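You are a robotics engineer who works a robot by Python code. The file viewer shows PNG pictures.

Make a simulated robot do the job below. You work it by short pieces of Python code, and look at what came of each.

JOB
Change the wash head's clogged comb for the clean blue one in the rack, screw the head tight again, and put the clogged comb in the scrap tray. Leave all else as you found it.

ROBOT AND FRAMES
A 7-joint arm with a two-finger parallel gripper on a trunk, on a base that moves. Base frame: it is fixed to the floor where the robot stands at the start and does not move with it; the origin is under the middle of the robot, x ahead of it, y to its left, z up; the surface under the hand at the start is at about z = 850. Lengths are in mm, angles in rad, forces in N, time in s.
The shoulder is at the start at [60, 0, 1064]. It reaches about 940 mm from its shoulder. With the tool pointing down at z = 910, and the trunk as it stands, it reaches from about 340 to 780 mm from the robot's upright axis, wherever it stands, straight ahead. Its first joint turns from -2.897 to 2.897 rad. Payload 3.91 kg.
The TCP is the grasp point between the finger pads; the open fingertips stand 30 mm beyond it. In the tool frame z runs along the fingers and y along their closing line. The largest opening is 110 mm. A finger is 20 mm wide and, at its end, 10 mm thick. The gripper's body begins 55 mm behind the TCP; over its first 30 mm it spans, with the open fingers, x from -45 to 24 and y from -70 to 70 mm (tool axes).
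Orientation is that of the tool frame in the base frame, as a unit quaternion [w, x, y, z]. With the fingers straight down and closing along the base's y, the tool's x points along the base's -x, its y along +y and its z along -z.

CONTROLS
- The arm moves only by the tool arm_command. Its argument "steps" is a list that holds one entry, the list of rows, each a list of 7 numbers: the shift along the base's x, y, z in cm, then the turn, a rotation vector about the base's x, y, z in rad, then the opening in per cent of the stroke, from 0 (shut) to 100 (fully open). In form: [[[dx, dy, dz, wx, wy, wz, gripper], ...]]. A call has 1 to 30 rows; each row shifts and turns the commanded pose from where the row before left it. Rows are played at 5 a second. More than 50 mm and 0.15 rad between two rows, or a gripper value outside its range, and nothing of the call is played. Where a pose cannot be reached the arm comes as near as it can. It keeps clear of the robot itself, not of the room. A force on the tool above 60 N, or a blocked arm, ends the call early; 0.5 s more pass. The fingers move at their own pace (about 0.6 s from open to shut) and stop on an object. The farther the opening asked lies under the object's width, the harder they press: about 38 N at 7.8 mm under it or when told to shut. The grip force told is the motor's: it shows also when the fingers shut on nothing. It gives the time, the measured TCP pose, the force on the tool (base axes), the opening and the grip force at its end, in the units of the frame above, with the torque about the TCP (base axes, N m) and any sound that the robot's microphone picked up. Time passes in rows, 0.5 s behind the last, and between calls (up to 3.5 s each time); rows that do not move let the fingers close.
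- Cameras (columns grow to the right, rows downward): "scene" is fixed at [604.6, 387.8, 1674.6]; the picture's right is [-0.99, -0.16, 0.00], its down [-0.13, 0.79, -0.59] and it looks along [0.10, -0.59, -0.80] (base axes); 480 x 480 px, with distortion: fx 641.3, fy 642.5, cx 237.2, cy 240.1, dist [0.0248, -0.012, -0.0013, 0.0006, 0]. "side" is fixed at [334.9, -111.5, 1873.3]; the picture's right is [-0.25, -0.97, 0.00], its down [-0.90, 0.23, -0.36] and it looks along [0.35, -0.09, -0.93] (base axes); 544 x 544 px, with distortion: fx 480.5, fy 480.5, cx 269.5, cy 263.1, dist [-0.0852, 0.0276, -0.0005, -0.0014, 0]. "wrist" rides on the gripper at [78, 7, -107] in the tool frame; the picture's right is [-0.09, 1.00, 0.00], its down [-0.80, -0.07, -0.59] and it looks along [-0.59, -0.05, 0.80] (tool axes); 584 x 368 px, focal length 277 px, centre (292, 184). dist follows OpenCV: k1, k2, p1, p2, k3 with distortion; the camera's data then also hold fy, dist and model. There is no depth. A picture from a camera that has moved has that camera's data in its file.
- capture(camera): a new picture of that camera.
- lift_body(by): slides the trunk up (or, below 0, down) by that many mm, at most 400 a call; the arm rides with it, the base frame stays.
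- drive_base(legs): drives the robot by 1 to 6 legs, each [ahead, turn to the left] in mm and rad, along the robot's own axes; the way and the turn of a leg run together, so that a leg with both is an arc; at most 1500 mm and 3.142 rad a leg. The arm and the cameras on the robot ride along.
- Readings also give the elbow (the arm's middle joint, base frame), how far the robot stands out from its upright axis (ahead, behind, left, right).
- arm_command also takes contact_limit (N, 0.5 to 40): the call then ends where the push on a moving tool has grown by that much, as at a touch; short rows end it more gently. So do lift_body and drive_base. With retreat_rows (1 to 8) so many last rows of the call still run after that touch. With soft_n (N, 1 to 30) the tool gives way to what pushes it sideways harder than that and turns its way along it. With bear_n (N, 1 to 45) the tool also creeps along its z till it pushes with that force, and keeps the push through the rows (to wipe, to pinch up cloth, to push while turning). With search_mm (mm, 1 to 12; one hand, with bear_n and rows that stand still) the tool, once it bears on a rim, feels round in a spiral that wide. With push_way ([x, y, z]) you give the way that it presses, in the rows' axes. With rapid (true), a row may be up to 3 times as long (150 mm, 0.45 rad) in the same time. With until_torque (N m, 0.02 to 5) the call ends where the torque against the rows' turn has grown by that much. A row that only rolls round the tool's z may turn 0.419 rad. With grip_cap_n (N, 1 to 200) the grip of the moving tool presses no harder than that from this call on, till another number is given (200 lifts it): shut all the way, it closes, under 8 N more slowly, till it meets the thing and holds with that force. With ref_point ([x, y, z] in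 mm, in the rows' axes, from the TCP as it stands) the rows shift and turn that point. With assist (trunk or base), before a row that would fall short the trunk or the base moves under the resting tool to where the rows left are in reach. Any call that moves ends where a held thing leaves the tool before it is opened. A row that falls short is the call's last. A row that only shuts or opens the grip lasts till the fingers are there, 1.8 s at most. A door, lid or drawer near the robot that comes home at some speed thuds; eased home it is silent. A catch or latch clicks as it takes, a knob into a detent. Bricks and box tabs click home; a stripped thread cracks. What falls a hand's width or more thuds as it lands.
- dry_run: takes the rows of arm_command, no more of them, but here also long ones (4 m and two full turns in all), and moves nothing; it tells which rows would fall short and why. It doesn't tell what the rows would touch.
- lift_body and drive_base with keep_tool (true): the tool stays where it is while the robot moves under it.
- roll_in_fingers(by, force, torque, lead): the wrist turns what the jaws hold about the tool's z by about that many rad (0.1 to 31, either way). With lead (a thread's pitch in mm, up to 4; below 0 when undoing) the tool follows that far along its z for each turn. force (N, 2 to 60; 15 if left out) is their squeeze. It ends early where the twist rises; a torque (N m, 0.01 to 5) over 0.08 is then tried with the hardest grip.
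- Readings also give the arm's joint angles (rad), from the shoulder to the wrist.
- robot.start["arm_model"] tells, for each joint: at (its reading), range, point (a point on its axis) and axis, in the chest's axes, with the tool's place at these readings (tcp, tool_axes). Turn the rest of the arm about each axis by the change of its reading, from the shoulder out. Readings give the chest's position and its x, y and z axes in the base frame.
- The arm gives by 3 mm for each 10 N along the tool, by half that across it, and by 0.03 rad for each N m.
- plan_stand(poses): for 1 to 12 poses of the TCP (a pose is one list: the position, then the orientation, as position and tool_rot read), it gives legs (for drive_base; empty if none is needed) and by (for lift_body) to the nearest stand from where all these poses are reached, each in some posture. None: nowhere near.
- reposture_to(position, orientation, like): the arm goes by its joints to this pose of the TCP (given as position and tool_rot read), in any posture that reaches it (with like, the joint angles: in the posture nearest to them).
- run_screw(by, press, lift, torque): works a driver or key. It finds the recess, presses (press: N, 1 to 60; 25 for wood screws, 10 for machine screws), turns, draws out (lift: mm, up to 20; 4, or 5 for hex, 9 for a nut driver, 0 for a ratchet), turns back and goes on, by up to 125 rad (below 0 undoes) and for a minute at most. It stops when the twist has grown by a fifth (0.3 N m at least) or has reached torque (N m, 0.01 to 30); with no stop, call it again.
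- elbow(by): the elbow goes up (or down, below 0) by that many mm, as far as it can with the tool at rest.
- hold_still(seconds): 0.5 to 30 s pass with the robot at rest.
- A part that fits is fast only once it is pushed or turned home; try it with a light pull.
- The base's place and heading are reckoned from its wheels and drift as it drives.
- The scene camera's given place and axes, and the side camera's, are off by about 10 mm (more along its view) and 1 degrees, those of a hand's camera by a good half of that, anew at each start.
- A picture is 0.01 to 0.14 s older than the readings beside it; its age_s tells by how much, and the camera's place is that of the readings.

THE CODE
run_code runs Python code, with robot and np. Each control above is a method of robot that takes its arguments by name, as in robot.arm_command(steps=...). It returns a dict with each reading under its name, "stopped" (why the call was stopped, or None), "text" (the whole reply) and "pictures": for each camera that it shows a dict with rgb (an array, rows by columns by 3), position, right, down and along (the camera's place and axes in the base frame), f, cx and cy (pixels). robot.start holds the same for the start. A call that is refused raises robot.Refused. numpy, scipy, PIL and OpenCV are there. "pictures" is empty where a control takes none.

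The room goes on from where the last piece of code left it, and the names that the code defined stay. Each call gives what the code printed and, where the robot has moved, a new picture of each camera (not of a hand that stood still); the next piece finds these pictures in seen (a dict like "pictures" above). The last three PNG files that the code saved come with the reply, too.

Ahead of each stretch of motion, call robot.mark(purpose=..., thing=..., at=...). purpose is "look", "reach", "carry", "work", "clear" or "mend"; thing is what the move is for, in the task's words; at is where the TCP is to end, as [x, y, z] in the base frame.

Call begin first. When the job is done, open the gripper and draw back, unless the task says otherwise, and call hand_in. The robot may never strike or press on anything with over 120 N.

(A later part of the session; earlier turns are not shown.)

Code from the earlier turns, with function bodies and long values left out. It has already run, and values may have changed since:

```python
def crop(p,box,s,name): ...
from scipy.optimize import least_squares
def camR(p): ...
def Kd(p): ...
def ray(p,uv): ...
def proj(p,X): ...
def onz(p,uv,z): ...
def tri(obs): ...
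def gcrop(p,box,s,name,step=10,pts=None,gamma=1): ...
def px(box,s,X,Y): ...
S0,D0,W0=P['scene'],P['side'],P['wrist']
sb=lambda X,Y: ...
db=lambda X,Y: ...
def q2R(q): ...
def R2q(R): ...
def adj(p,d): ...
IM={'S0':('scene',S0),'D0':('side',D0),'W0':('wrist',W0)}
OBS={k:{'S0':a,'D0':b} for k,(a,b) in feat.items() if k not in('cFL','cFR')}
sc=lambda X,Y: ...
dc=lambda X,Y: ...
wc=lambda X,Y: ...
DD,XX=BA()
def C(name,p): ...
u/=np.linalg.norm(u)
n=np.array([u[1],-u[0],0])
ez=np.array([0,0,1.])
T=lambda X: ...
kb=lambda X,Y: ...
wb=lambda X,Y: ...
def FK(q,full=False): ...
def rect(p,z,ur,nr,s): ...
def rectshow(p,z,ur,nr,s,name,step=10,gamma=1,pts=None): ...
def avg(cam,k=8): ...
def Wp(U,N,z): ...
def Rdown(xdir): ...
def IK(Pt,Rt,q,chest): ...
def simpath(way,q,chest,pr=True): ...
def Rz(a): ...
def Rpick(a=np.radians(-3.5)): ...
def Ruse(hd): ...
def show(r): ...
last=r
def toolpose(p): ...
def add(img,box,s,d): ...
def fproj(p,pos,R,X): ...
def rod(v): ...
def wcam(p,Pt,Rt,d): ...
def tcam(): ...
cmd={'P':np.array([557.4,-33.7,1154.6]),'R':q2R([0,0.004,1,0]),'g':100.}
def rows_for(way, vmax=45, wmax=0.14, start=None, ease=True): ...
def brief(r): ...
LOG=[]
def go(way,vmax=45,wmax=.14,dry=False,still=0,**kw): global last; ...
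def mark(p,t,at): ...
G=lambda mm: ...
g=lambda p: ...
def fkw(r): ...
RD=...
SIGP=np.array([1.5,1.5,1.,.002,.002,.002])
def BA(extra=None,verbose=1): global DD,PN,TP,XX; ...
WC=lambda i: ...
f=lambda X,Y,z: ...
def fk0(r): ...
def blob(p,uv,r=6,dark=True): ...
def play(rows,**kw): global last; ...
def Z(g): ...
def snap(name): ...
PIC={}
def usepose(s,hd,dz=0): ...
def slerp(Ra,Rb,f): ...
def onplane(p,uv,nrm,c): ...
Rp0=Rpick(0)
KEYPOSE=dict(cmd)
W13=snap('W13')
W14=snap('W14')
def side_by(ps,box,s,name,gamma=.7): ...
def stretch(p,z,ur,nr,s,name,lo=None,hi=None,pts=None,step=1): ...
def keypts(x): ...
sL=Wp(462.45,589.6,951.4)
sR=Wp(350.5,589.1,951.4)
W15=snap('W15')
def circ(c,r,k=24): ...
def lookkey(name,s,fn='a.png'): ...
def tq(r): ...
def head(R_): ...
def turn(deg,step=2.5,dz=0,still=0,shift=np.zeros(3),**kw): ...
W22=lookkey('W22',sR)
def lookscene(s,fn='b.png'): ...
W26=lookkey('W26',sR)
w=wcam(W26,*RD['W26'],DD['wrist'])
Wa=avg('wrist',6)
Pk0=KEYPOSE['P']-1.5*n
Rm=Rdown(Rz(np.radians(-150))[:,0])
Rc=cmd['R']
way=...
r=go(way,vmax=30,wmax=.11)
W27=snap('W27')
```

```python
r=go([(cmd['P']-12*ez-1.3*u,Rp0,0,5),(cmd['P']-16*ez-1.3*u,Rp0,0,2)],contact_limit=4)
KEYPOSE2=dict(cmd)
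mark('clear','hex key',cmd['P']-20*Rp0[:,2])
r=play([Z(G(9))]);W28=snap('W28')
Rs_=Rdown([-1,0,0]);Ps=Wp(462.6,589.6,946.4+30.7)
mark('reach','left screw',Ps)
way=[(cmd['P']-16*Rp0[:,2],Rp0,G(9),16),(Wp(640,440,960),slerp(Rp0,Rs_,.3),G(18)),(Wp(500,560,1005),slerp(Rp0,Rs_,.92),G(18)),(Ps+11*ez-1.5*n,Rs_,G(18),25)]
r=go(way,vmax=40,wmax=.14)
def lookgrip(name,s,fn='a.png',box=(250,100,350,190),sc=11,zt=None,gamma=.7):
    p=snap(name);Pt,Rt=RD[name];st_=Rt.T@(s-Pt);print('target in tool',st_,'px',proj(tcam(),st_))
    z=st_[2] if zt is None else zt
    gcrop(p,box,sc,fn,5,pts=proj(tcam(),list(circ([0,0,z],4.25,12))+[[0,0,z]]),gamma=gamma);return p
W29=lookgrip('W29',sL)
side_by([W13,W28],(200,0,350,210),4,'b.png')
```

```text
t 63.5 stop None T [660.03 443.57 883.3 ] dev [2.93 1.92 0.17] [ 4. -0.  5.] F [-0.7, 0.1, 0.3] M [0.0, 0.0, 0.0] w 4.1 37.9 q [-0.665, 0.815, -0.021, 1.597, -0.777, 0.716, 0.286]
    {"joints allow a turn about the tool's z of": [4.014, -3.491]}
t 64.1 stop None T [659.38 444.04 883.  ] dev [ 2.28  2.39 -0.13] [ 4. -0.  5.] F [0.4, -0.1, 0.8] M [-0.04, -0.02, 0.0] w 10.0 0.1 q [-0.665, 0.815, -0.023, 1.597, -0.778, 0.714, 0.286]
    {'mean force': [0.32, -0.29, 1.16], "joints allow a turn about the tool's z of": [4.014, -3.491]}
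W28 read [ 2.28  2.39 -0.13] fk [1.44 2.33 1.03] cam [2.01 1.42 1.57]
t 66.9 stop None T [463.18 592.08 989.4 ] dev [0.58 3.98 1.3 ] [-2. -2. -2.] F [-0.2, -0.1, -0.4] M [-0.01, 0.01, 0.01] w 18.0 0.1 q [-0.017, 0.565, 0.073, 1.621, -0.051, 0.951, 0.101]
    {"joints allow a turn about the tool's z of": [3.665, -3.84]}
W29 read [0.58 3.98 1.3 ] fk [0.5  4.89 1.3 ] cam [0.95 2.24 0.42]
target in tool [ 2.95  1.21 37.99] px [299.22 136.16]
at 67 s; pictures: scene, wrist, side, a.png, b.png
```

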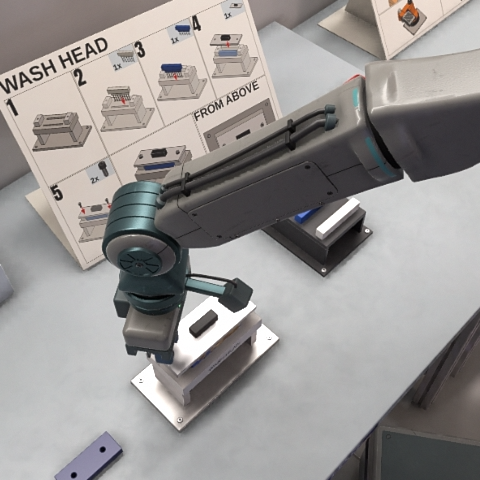

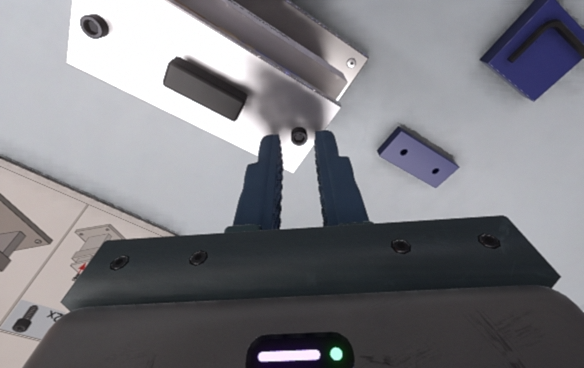

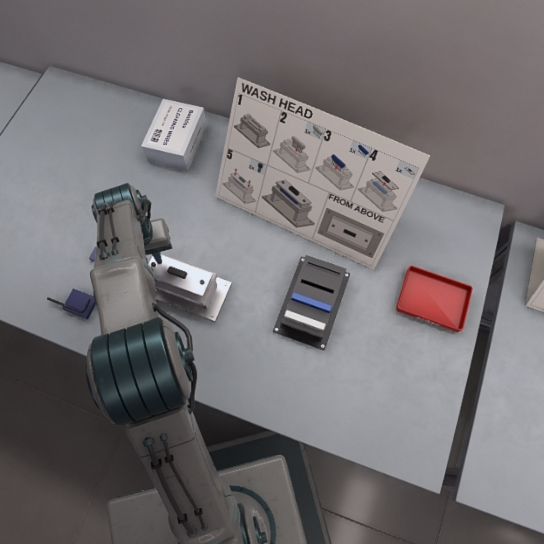

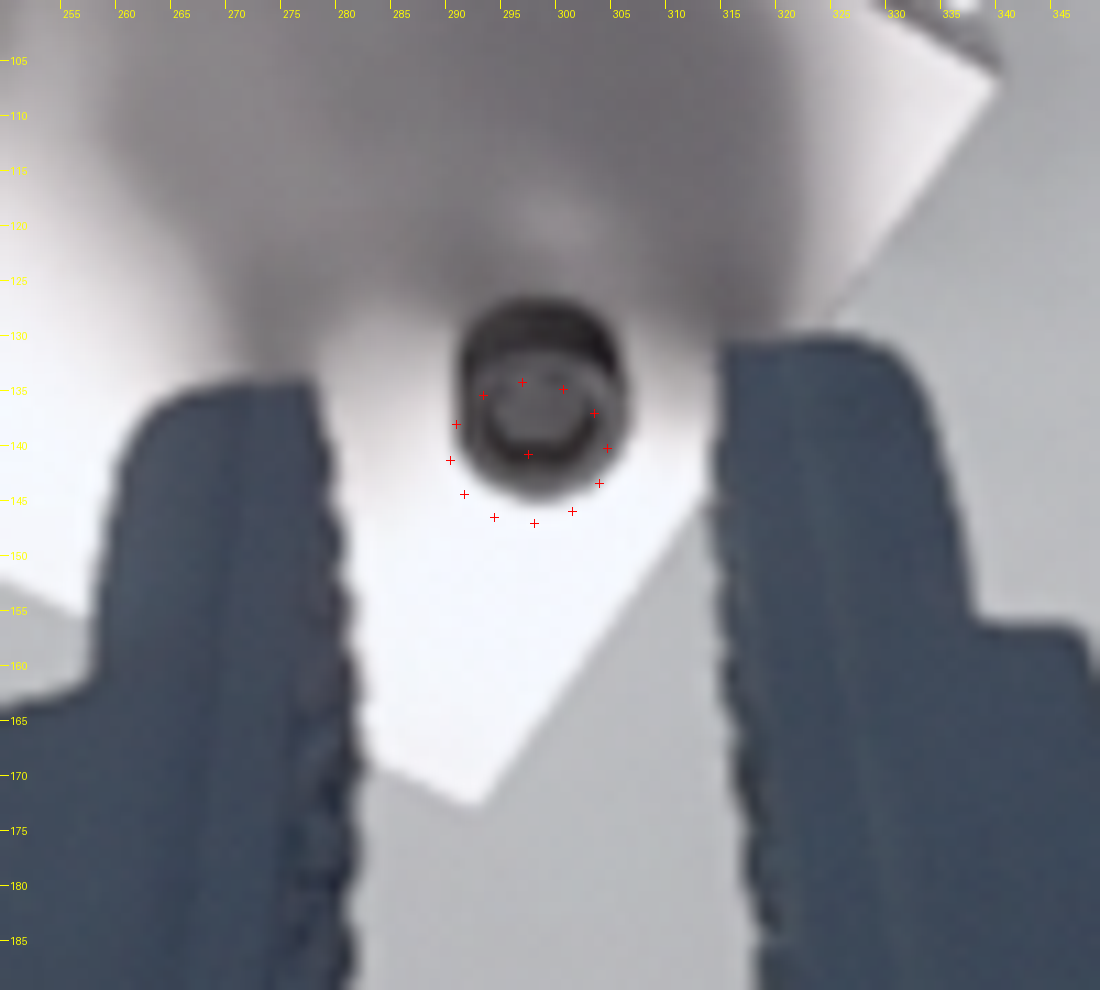

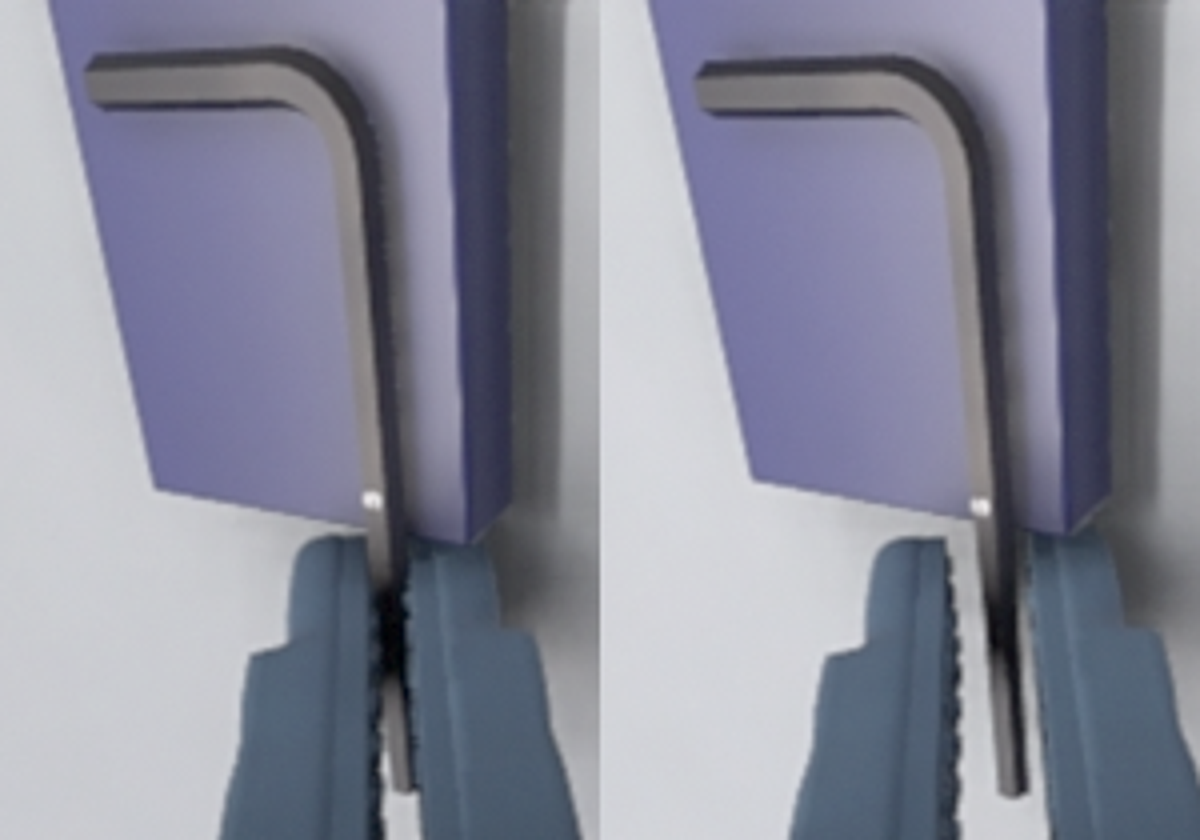

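```python
w=wcam(W29,*RD['W29'],DD['wrist'])
gcrop(W29,(50,0,270,140),6,'a.png',10,pts=proj(w,list(XX.values())),gamma=.8)
gcrop(W29,(260,40,480,200),6,'b.png',10,pts=proj(w,list(XX.values())),gamma=1.3)
```

```text
at 67 s; pictures: a.png, b.png
```

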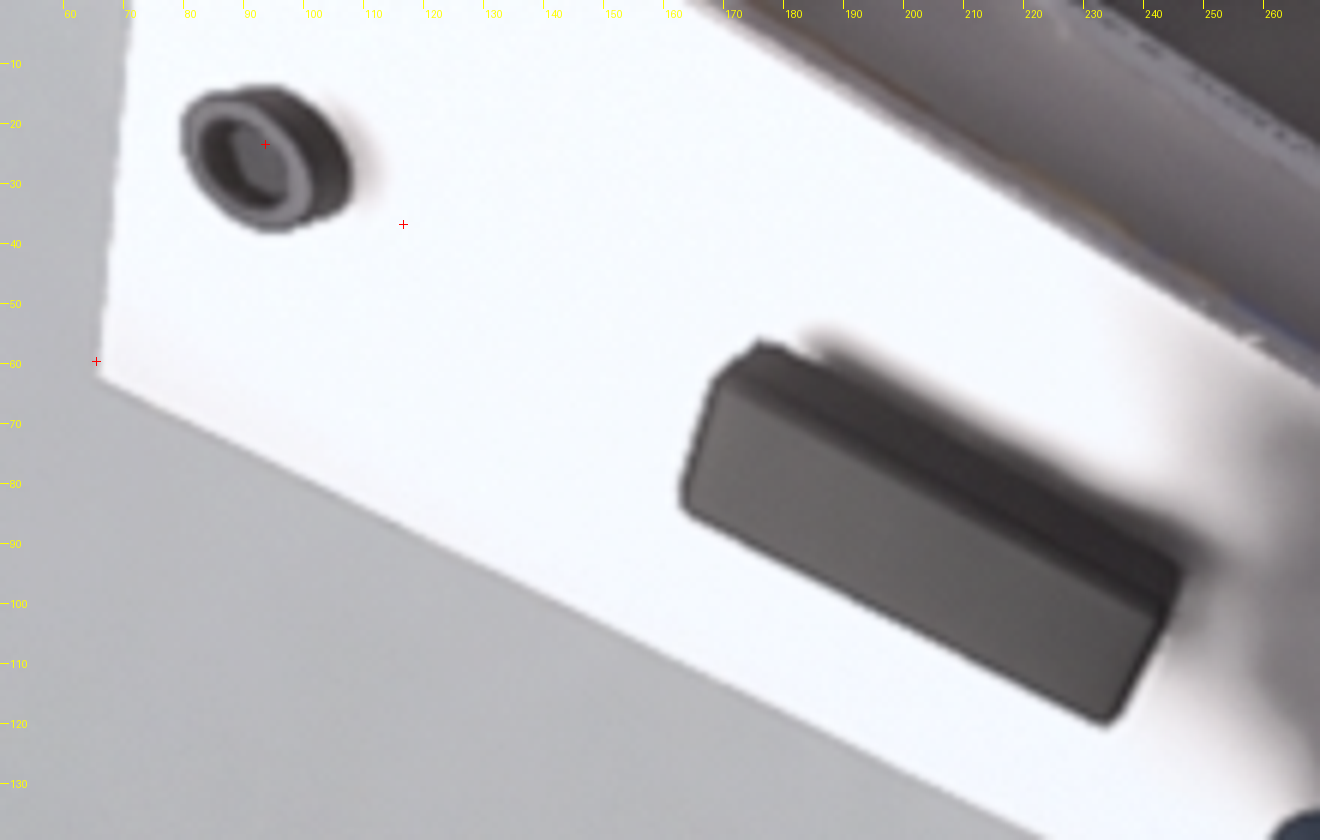

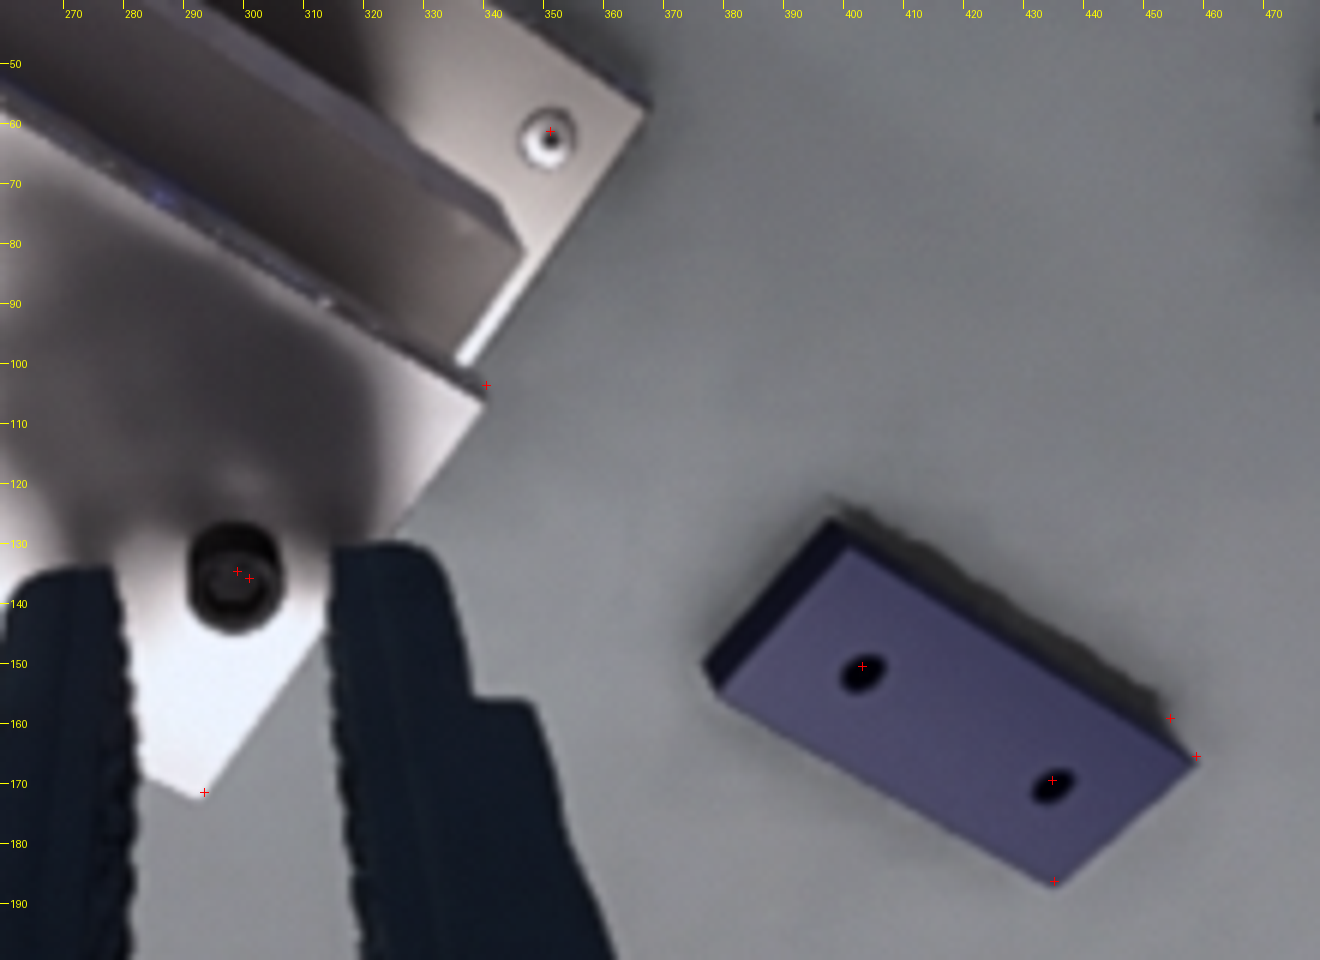

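```python
IM['W29']=('wrist',W29)
add('W29',(50,0),6,{'covBR':(99,377),'sR':(247,161),'knFR':(714,377),'knBR':(676,510),'knBL':(1110,732),'knFL':(1165,615)})
add('W29',(260,40),6,{'covFL':(487,404),'covBL':(200,802),'bFL':(550,139),'holeR':(864,674),'holeL':(1054,787),'hBLt':(1054,889),'hFLt':(1198,764)})
OBS['sL']={'W29':px((250,100),11,543,425),'W5':tuple(proj(WC('W5'),sL)),'W15':px((140,0),8,615,124)}
IM['W15']=('wrist',W15);add('W15',(140,0),8,{'covBL':(782,529)})
IM['W22']=('wrist',W22);add('W22',(190,0),12,{'sR':(258,242)});OBS['bBR']['W22']=blob(W22,(64,92),2)
add('S0',(110,290),10,{'knBL':(787,376),'knBR':(1012,187),'knFR':(1080,245),'knFL':(852,435)})
BA(verbose=0)
for k in('sL','sR','knFR','knBR','knBL','knFL','covFL','covBL','covBR','covFR','holeL','holeR'):print(k,T(XX[k]))
Pt,Rt=TP['W29'];print(Rt.T@(XX['sL']-Pt),Rt.T@ez)
```

```text
cost 55.10648878900083 fw -0.7217355807725438 [ 0.15 -0.34 -0.06  0.28 -0.09  0.19  0.07 -0.18  0.35 -0.11 -0.35  0.11]
scene [-3.03  2.15 20.58] [-0.62 -0.02 -0.06]
side [ 2.26  3.32 -8.45] [-0.51  0.08 -0.95]
wrist [-3.05  1.74 -1.28] [ 0.19  0.05 -0.1 ]
W0 [0.36 2.2  0.04] [ 1.15 -0.54 -2.94]
W1 [1.21 0.83 0.16] [-0.55 -0.02 -0.23]
W2 [ 0.54 -0.93  0.5 ] [ 0.16 -0.39  1.08]
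W3 [-0.78  0.23 -0.23] [0.43 0.1  0.14]
W4 [0.   0.17 0.03] [-0.31  0.12 -0.13]
W5 [-0.13 -0.22  0.58] [ 0.26  1.1  -0.88]
W6 [0.75 0.35 0.05] [-0.32  0.01  0.87]
W10 [-0.11 -0.09  0.04] [ 0.04 -0.1  -1.91]
W29 [-0.05 -0.87 -0.35] [-1.04 -0.02  1.24]
W15 [ 0.27  0.02 -0.47] [-0.03  0.02  0.14]
W22 [-1.72  0.11 -0.25] [-0.48 -0.23  0.26]
sL [462.54 589.35 952.46]
sR [350.12 589.   952.05]
knFR [387.36 583.03 960.16]
knBR [387.37 595.   959.79]
knBL [425.69 595.1  959.75]
knFL [425.53 583.09 959.43]
covFL [473.85 562.87 946.96]
covBL [474.18 615.91 946.8 ]
covBR [338.72 615.08 946.89]
covFR [338.52 562.28 946.91]
holeL [628.52 590.04 861.46]
holeR [584.59 590.   861.3 ]
[ 2.34  0.99 36.58] [-0. -0. -1.]
at 67 s; pictures: none, as the robot has not moved
```

```python
sL=XX['sL'].copy();sR=XX['sR'].copy()
r=go([(cmd['P']+Rt@np.array([2.3,1.0,10.6]),cmd['R'],G(15),5)])
W30=lookgrip('W30',sL)
def pnp(name,d,sig=None):
    Pt,Rt=RD[name];X=np.array([XX[k] if isinstance(k,str) else k for k in d]);uv=np.array(list(d.values()))
    f=lambda e:np.r_[((proj(wcam(PIC[name],Pt+e[:3],rod(e[3:])@Rt,DD['wrist']),X)-uv)/.35).ravel(),e/(SIGP if sig is None else sig)]
    s=least_squares(f,np.zeros(6));e=s.x;print('pnp',T(e[:3]),e[3:]*1000,'res',(s.fun[:-6]*.35).round(1));TP[name]=(Pt+e[:3],rod(e[3:])@Rt);return TP[name]
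gcrop(W30,(40,0,480,210),3,'b.png',20,pts=proj(wcam(W30,*RD['W30'],DD['wrist']),list(XX.values())))
```

```text
t 67.9 stop None T [461.78 588.9  978.2 ] dev [-0.31  3.2   0.71] [ 6. -2.  0.] F [-0.1, -1.1, -0.3] M [-0.03, -0.01, 0.0] w 15.0 0.0 q [-0.016, 0.572, 0.077, 1.646, -0.045, 0.922, 0.099]
    {"joints allow a turn about the tool's z of": [3.665, -3.84]}
W30 read [-0.31  3.2   0.71] fk [0.65 2.21 0.57] cam [1.23 2.34 1.  ]
target in tool [-0.87 -0.47 25.67] px [297.23 152.65]
at 68 s; pictures: scene, wrist, side, a.png, b.png
```

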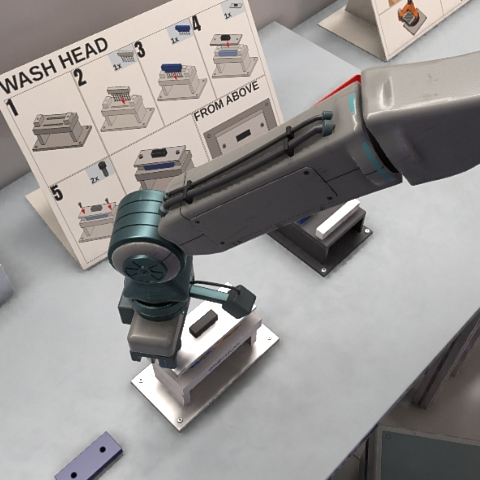

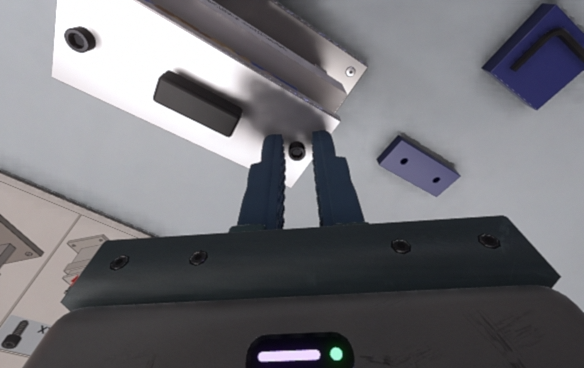

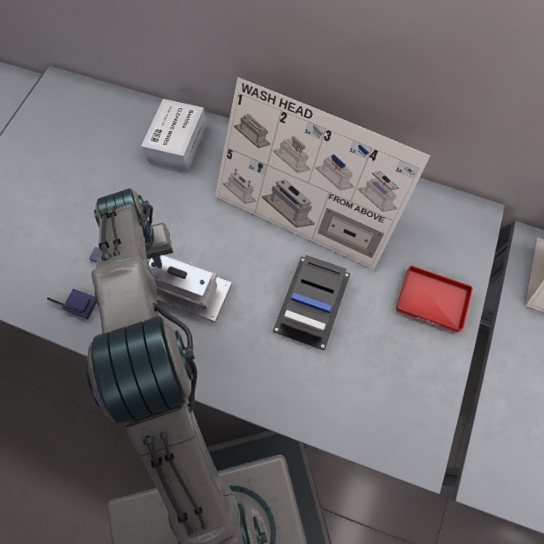

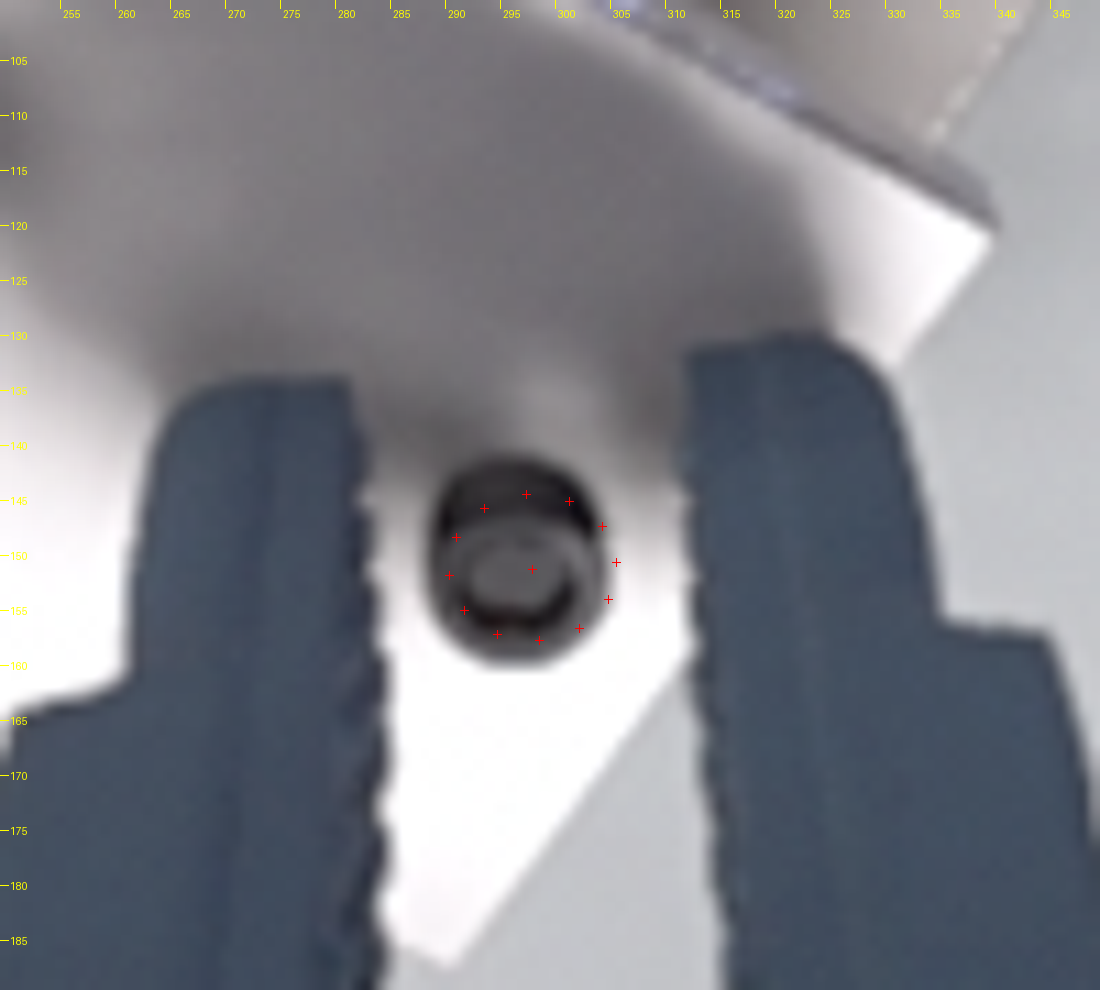

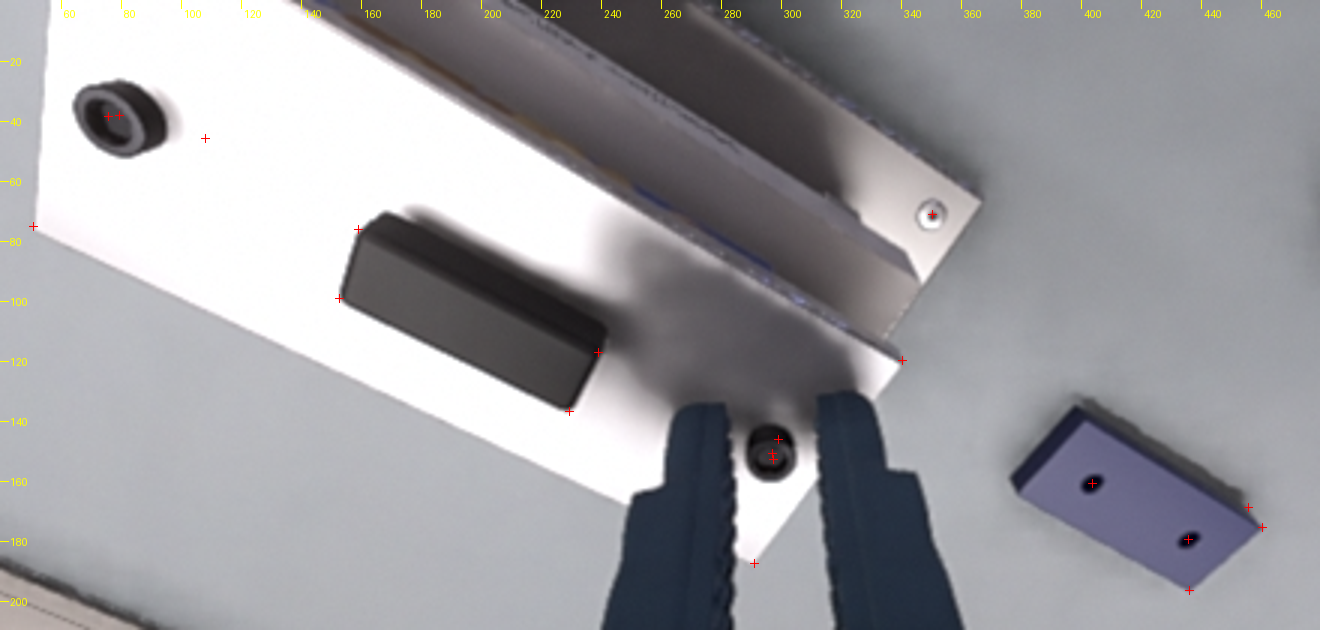

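```python
b=lambda X,Y:px((250,100),11,X,Y);b2=lambda X,Y:px((40,0),3,X,Y)
Pt,Rt=pnp('W30',{'sL':b(518,590),'covFL':b(1000,231),'covBL':b(452,969),'covBR':b2(36,230),'holeR':b2(1092,484),'holeL':b2(1188,540),'bFL':b2(932,216)})
e=Rt.T@(sL-Pt);print(e)
mark('work','left screw: spin it out',sL+26*ez)
r=go([(cmd['P']+Rt@np.array([e[0]*.8,e[1]*.8,min(e[2]-25.7,.8)]),cmd['R'],cmd['g'])])
W31=lookgrip('W31',sL,zt=25.8)
```

```text
pnp [-0.12 -0.56  0.28] [-0.53 -0.32 -0.61] res [ 0.3  0.1 -0.5 -0.1  0.3  0.2 -0.  -0.1 -0.1 -0.   0.   0.   0.  -0. ]
[-1.39 -0.69 25.95]
t 68.6 stop None T [463.54 589.48 977.2 ] dev [ 1.26  2.57 -0.03] [ 8. -2.  0.] F [-0.7, 1.2, 2.5] M [-0.02, 0.06, -0.01] w 14.6 0.1 q [-0.014, 0.576, 0.077, 1.639, -0.044, 0.925, 0.098]
    {"joints allow a turn about the tool's z of": [3.665, -3.84]}
W31 read [ 1.26  2.57 -0.03] fk [0.79 2.96 0.79] cam [ 0.71  2.79 -0.09]
target in tool [ 0.78 -0.6  25.15] px [296.78 150.56]
at 69 s; pictures: scene, wrist, side, a.png
```

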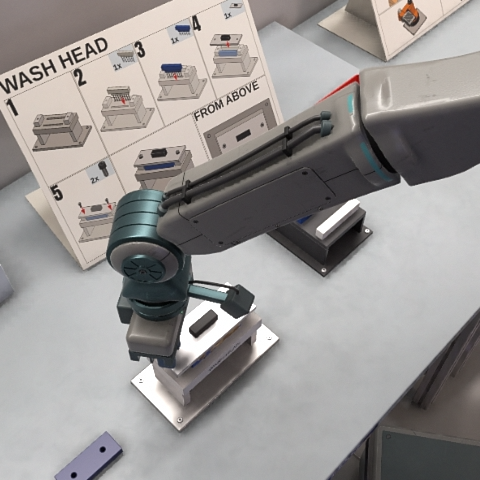

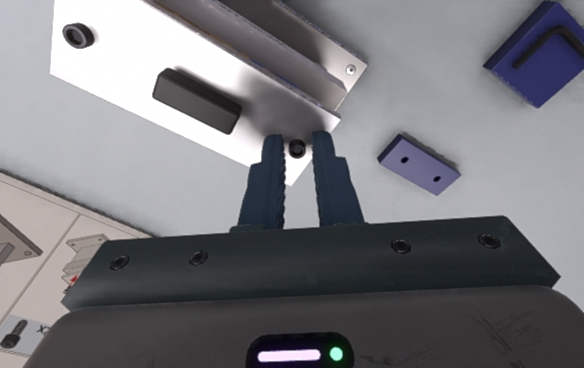

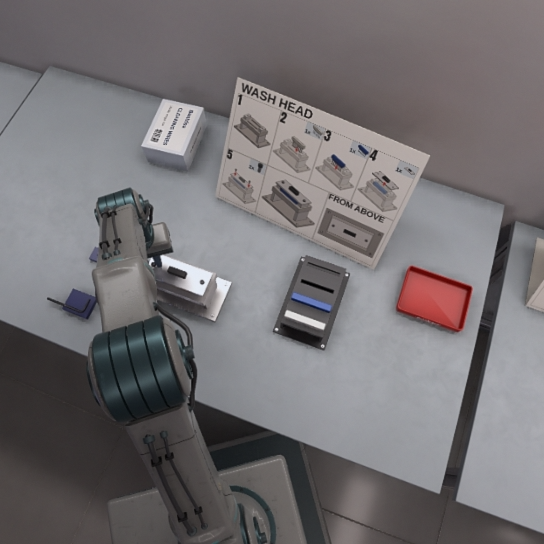

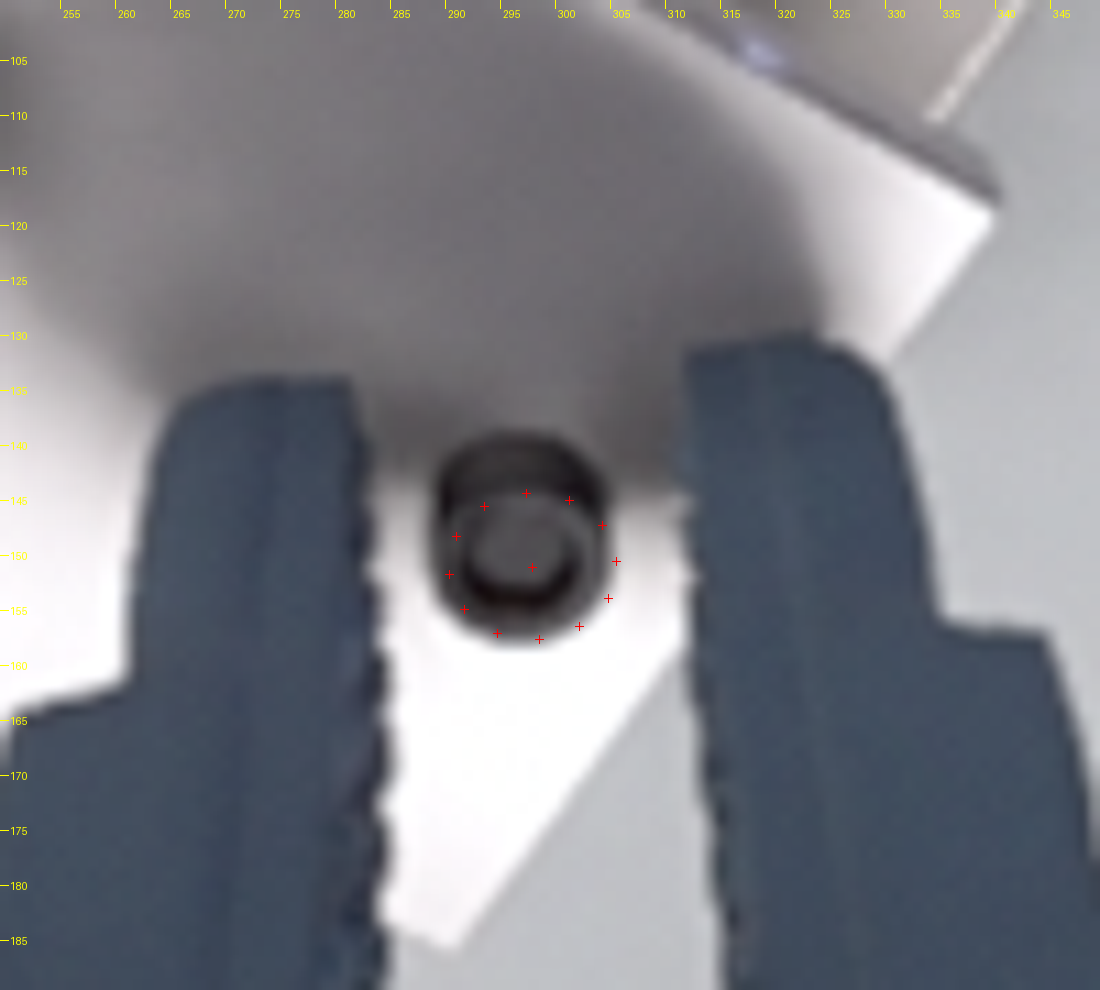

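```python
r=go([(cmd['P']+Rt@np.array([0,-.3,-.7]),cmd['R'],cmd['g'])])
def roll(**kw):
    global last
    off=RDlast()-cmd['P']
    r=robot.roll_in_fingers(**kw);last=r
    Rm_=q2R(r['tool_rot']);x=Rm_[:,0].copy();x[2]=0
    P_=cmd['P'].copy();P_[2]=RDlast()[2]-off[2]
    cmd.update(P=P_,R=Rdown(x),g=0 if r['grasp_force']>2 else G(r['gripper_width']))
    LOG.append((dict(cmd),r));brief(r);print('   yaw',np.degrees(np.arctan2(x[1],x[0])));return r
def RDlast(): return (np.array(last['position'])+fk0(last)[0])/2
r=roll(by=-12.6,lead=-0.8,force=15);print(r['text'])
W32=lookgrip('W32',sL+1.6*ez)
```

```text
t 69.1 stop None T [462.18 590.33 978.5 ] dev [0.15 3.24 0.57] [ 4. -2.  0.] F [-0.3, 0.3, -0.7] M [0.02, 0.04, 0.0] w 15.1 0.0 q [-0.014, 0.576, 0.077, 1.639, -0.045, 0.927, 0.098]
    {"joints allow a turn about the tool's z of": [3.665, -3.84]}
t 95.6 stop None T [463.53 587.4  980.2 ] dev [1.5  0.31 0.06] [-0. 12. -0.] F [0.2, 0.6, -0.2] M [-0.03, 0.0, 0.01] w 16.5 0.0 q [0.478, 0.726, 0.822, 1.628, -0.586, 1.063, -2.681]
    {'mean force': [0.02, -0.99, 0.6], 'fingers rolled': -12.601, 'strokes': 5}
   yaw 2.749768457842226
time_s: 95.6
position: [747.4, 36.0, 980.2]
tool_rot: [0.0, 1.0, 0.024, -0.006]
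ft_force: [0.2, 0.6, -0.2]
mean force: [0.02, -0.99, 0.6]
wrist_torque: [-0.03, 0.0, 0.01]
gripper_width: 16.5
grasp_force: 0.0
joint angles: [0.478, 0.726, 0.822, 1.628, -0.586, 1.063, -2.681]
elbow: [459.1, -103.6, 1332.1]
trunk travel left (down, up): [-509.0, 101.0]
robot x, y, heading: [148.6, -1.0, -0.006]
stands out: [704.0, 250.0, 258.0, 258.0]
chest position: [148.8, -0.7, 1063.5]
chest axes: [[1.0, -0.0075, -0.0001], [0.0075, 1.0, -0.0001], [0.0001, 0.0001, 1.0]]
fingers rolled: -12.601
strokes: 5
W32 read [1.5  0.31 0.06] fk [2.09 0.93 0.59] cam [1.46 0.35 0.65]
target in tool [ 0.81  2.05 26.39] px [301.5  149.02]
at 96 s; pictures: scene, wrist, side, a.png
```

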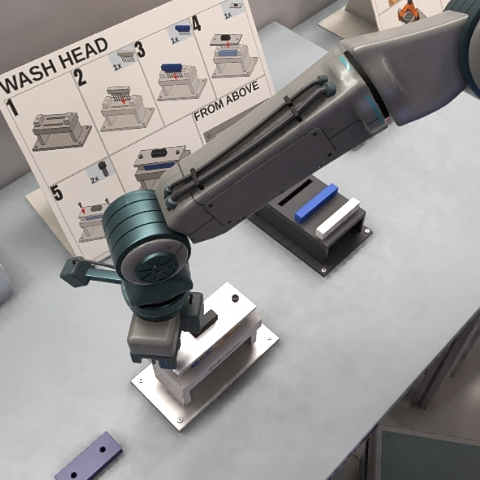

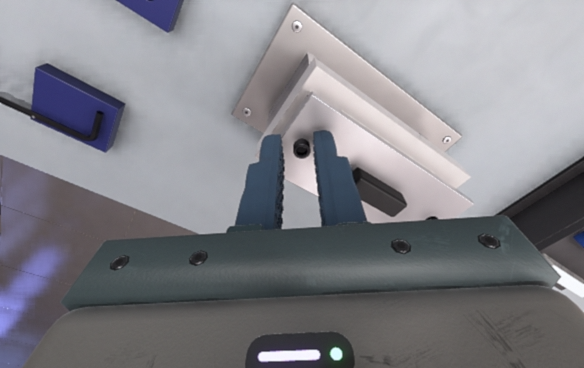

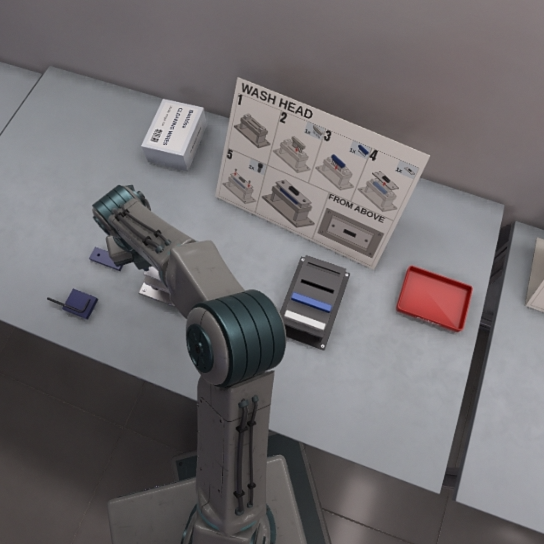

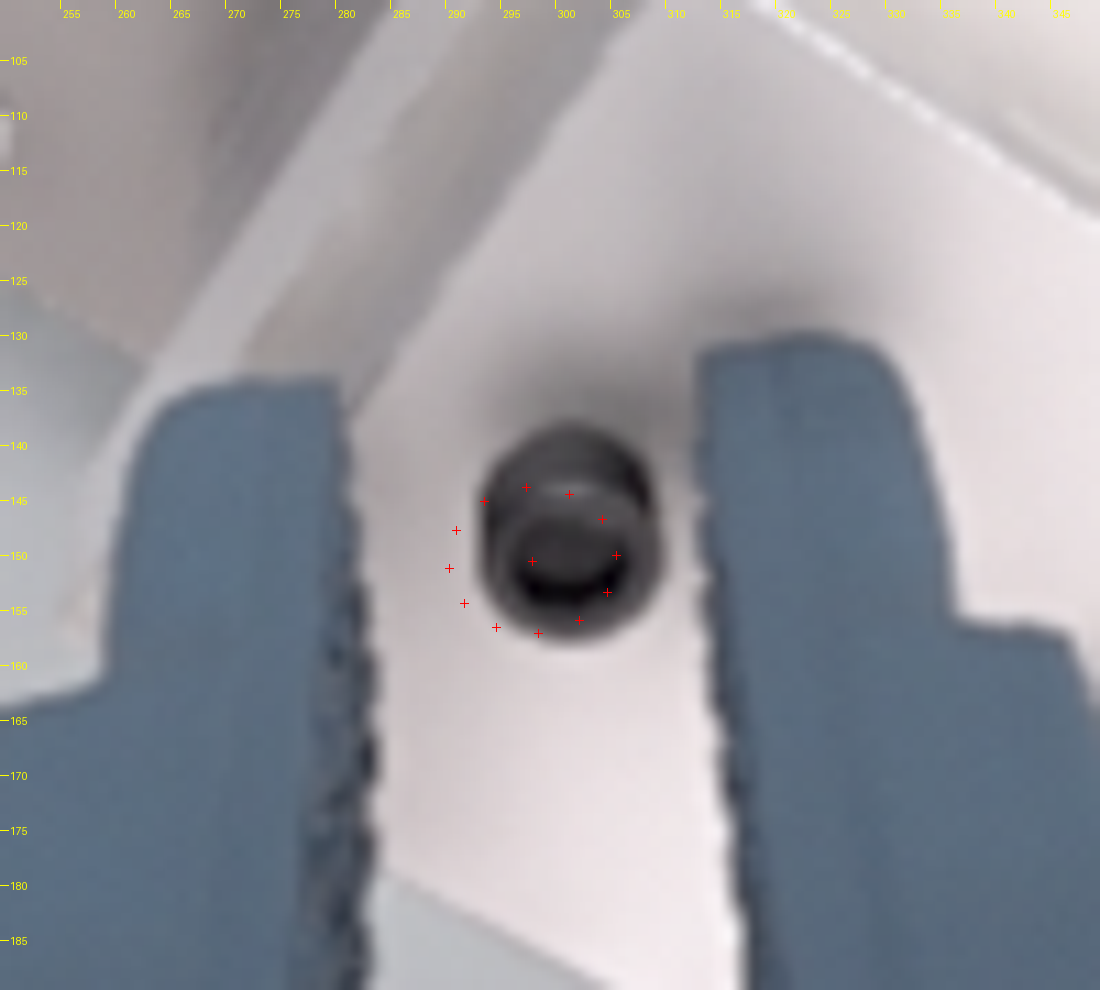

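```python
w=wcam(W32,*RD['W32'],DD['wrist'])
gcrop(W32,(220,0,480,230),5,'a.png',10,pts=proj(w,[XX[k] for k in('covBL','covBR','bBL','bBR','bFL','knBL','knBR','knFR')]),gamma=1.2)
side_by([S0,seen['scene']],(150,335,190,375),12,'b.png')
```

```text
at 96 s; pictures: a.png, b.png
```

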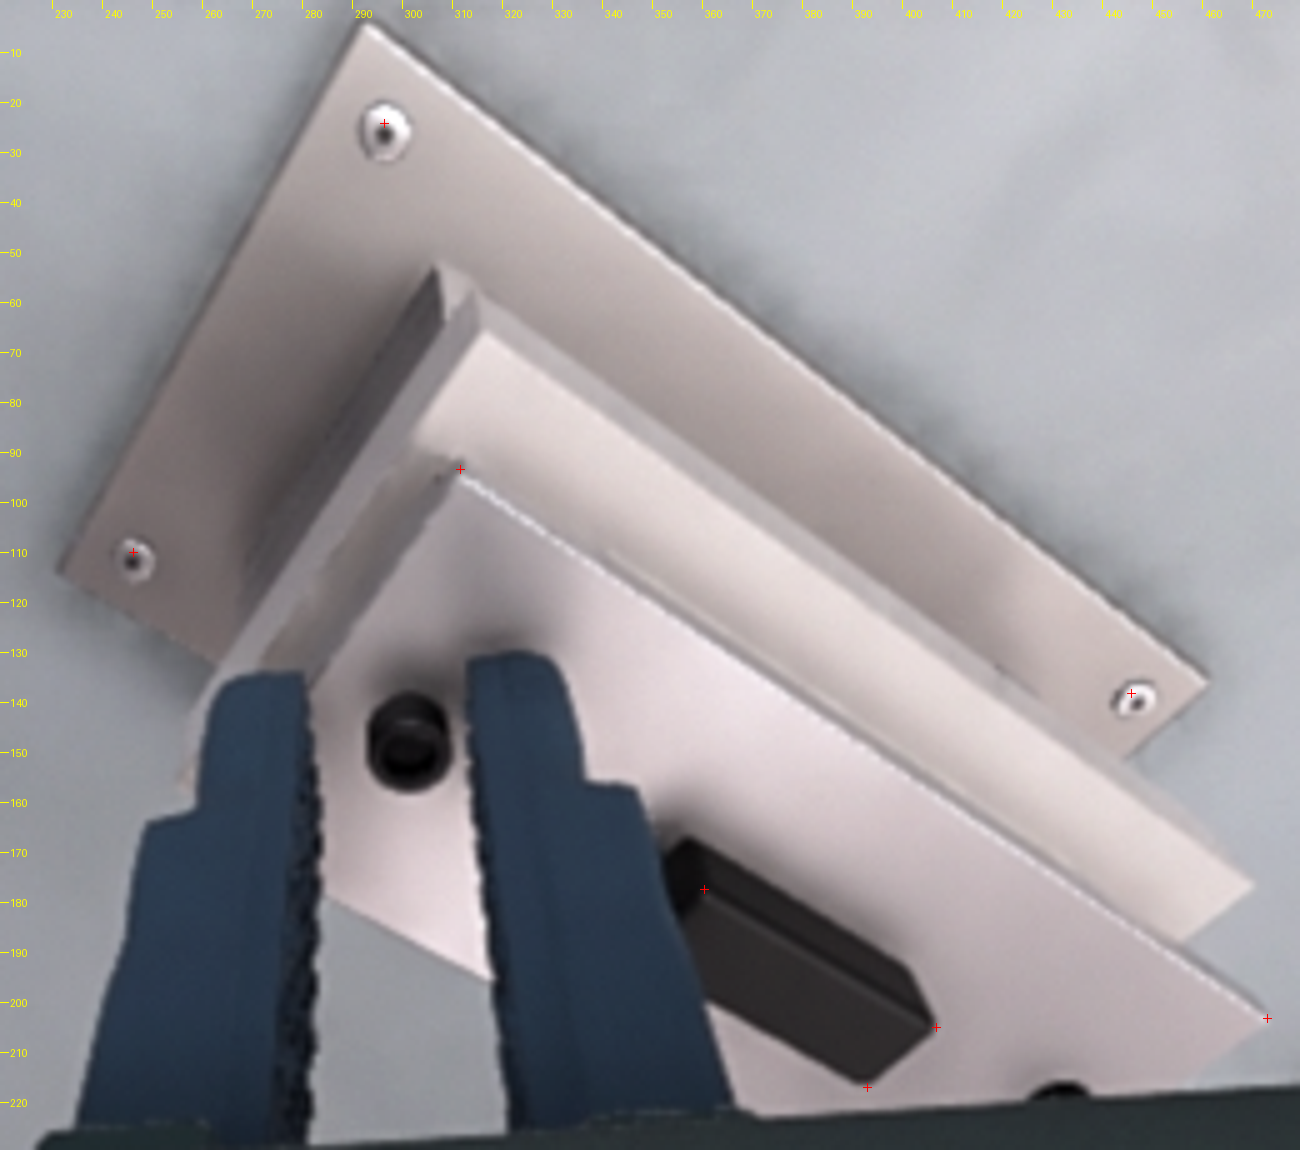

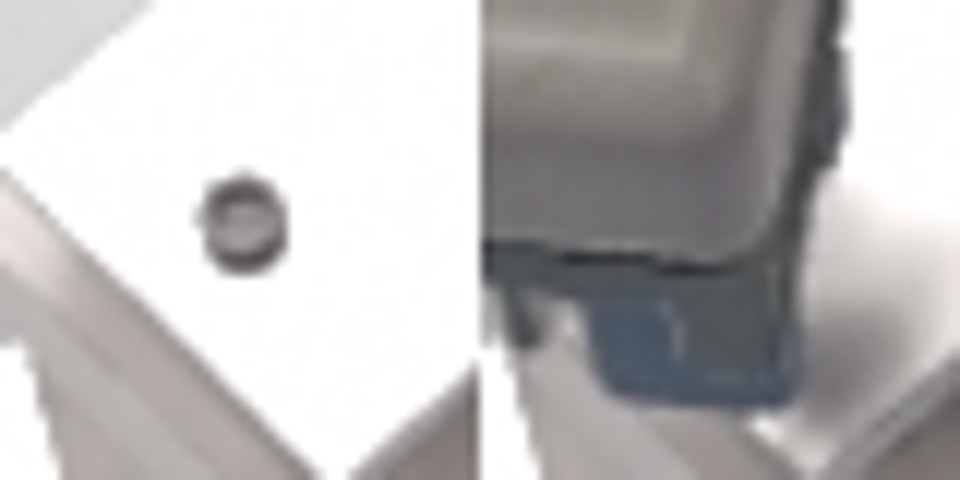

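```python
b2=lambda X,Y:px((220,0),5,X,Y)
Pt,Rt=pnp('W32',{'bBL':b2(384,133),'bFL':b2(133,561),'bBR':b2(1136,701),'covBL':b2(459,474),'covBR':b2(1268,1018)})
uv=np.array(b(570,568));hs=np.arange(-1,5,.1);er=[np.linalg.norm(proj(tcam(),Rt.T@(sL+h*ez-Pt))-uv) for h in hs];h=hs[np.argmin(er)];e=Rt.T@(sL+h*ez-Pt);print('rise',h,min(er),e)
if h>.8:
    r=go([(cmd['P']+Rt@np.array([e[0]*.7,e[1]*.7,max(e[2]-25.8,0)]),cmd['R'],cmd['g'])])
    r=roll(by=-31,lead=-0.8,force=15);print(r['text'])
    W33=lookgrip('W33',sL+4*ez,zt=26)
```

```text
pnp [ 0.21  0.43 -0.11] [ 0.46 -4.11 -2.54] res [ 0.  -0.3  0.4 -0.5 -0.7 -0.7  0.1  0.3  0.1  0.8]
rise 2.799999999999999 0.151986739166187 [ 0.23  1.96 25.09]
t 96.1 stop None T [462.03 588.23 979.2 ] dev [ 0.98  0.16 -0.93] [ 2. 14.  2.] F [0.0, 0.5, -0.6] M [-0.01, -0.03, 0.0] w 16.5 0.1 q [0.482, 0.728, 0.82, 1.628, -0.586, 1.063, -2.684]
    {"joints allow a turn about the tool's z of": [6.283, -0.698]}
t 124.3 stop it has come off its thread and is still held T [463.17 589.99 986.5 ] dev [ 2.11  1.93 -0.85] [-7. 25. -0.] F [-0.7, 0.4, -0.4] M [0.01, -0.02, 0.01] w 8.6 21.7 q [0.543, 0.787, 0.953, 1.604, -0.686, 1.15, -2.983]
    {'fingers rolled': -12.915, 'strokes': 5}
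   yaw 23.76803166188834
time_s: 124.3
position: [749.3, 34.2, 986.5]
tool_rot: [0.001, 0.979, 0.206, -0.013]
ft_force: [-0.7, 0.4, -0.4]
wrist_torque: [0.01, -0.02, 0.01]
gripper_width: 8.6
grasp_force: 21.7
joint angles: [0.543, 0.787, 0.953, 1.604, -0.686, 1.15, -2.983]
elbow: [465.9, -123.5, 1319.3]
trunk travel left (down, up): [-509.0, 101.0]
robot x, y, heading: [148.6, -1.0, -0.006]
stands out: [704.0, 250.0, 258.0, 258.0]
chest position: [148.9, -0.8, 1063.5]
chest axes: [[1.0, -0.0078, -0.0001], [0.0078, 1.0, -0.0001], [0.0001, 0.0001, 1.0]]
fingers rolled: -12.915
strokes: 5
stopped: it has come off its thread and is still held
W33 read [ 2.11  1.93 -0.85] fk [ 2.12  1.99 -0.79] cam [1.92 1.9  0.46]
target in tool [-0.07 -0.13 30.08] px [297.59 147.46]
at 124 s; pictures: scene, wrist, side, a.png
```

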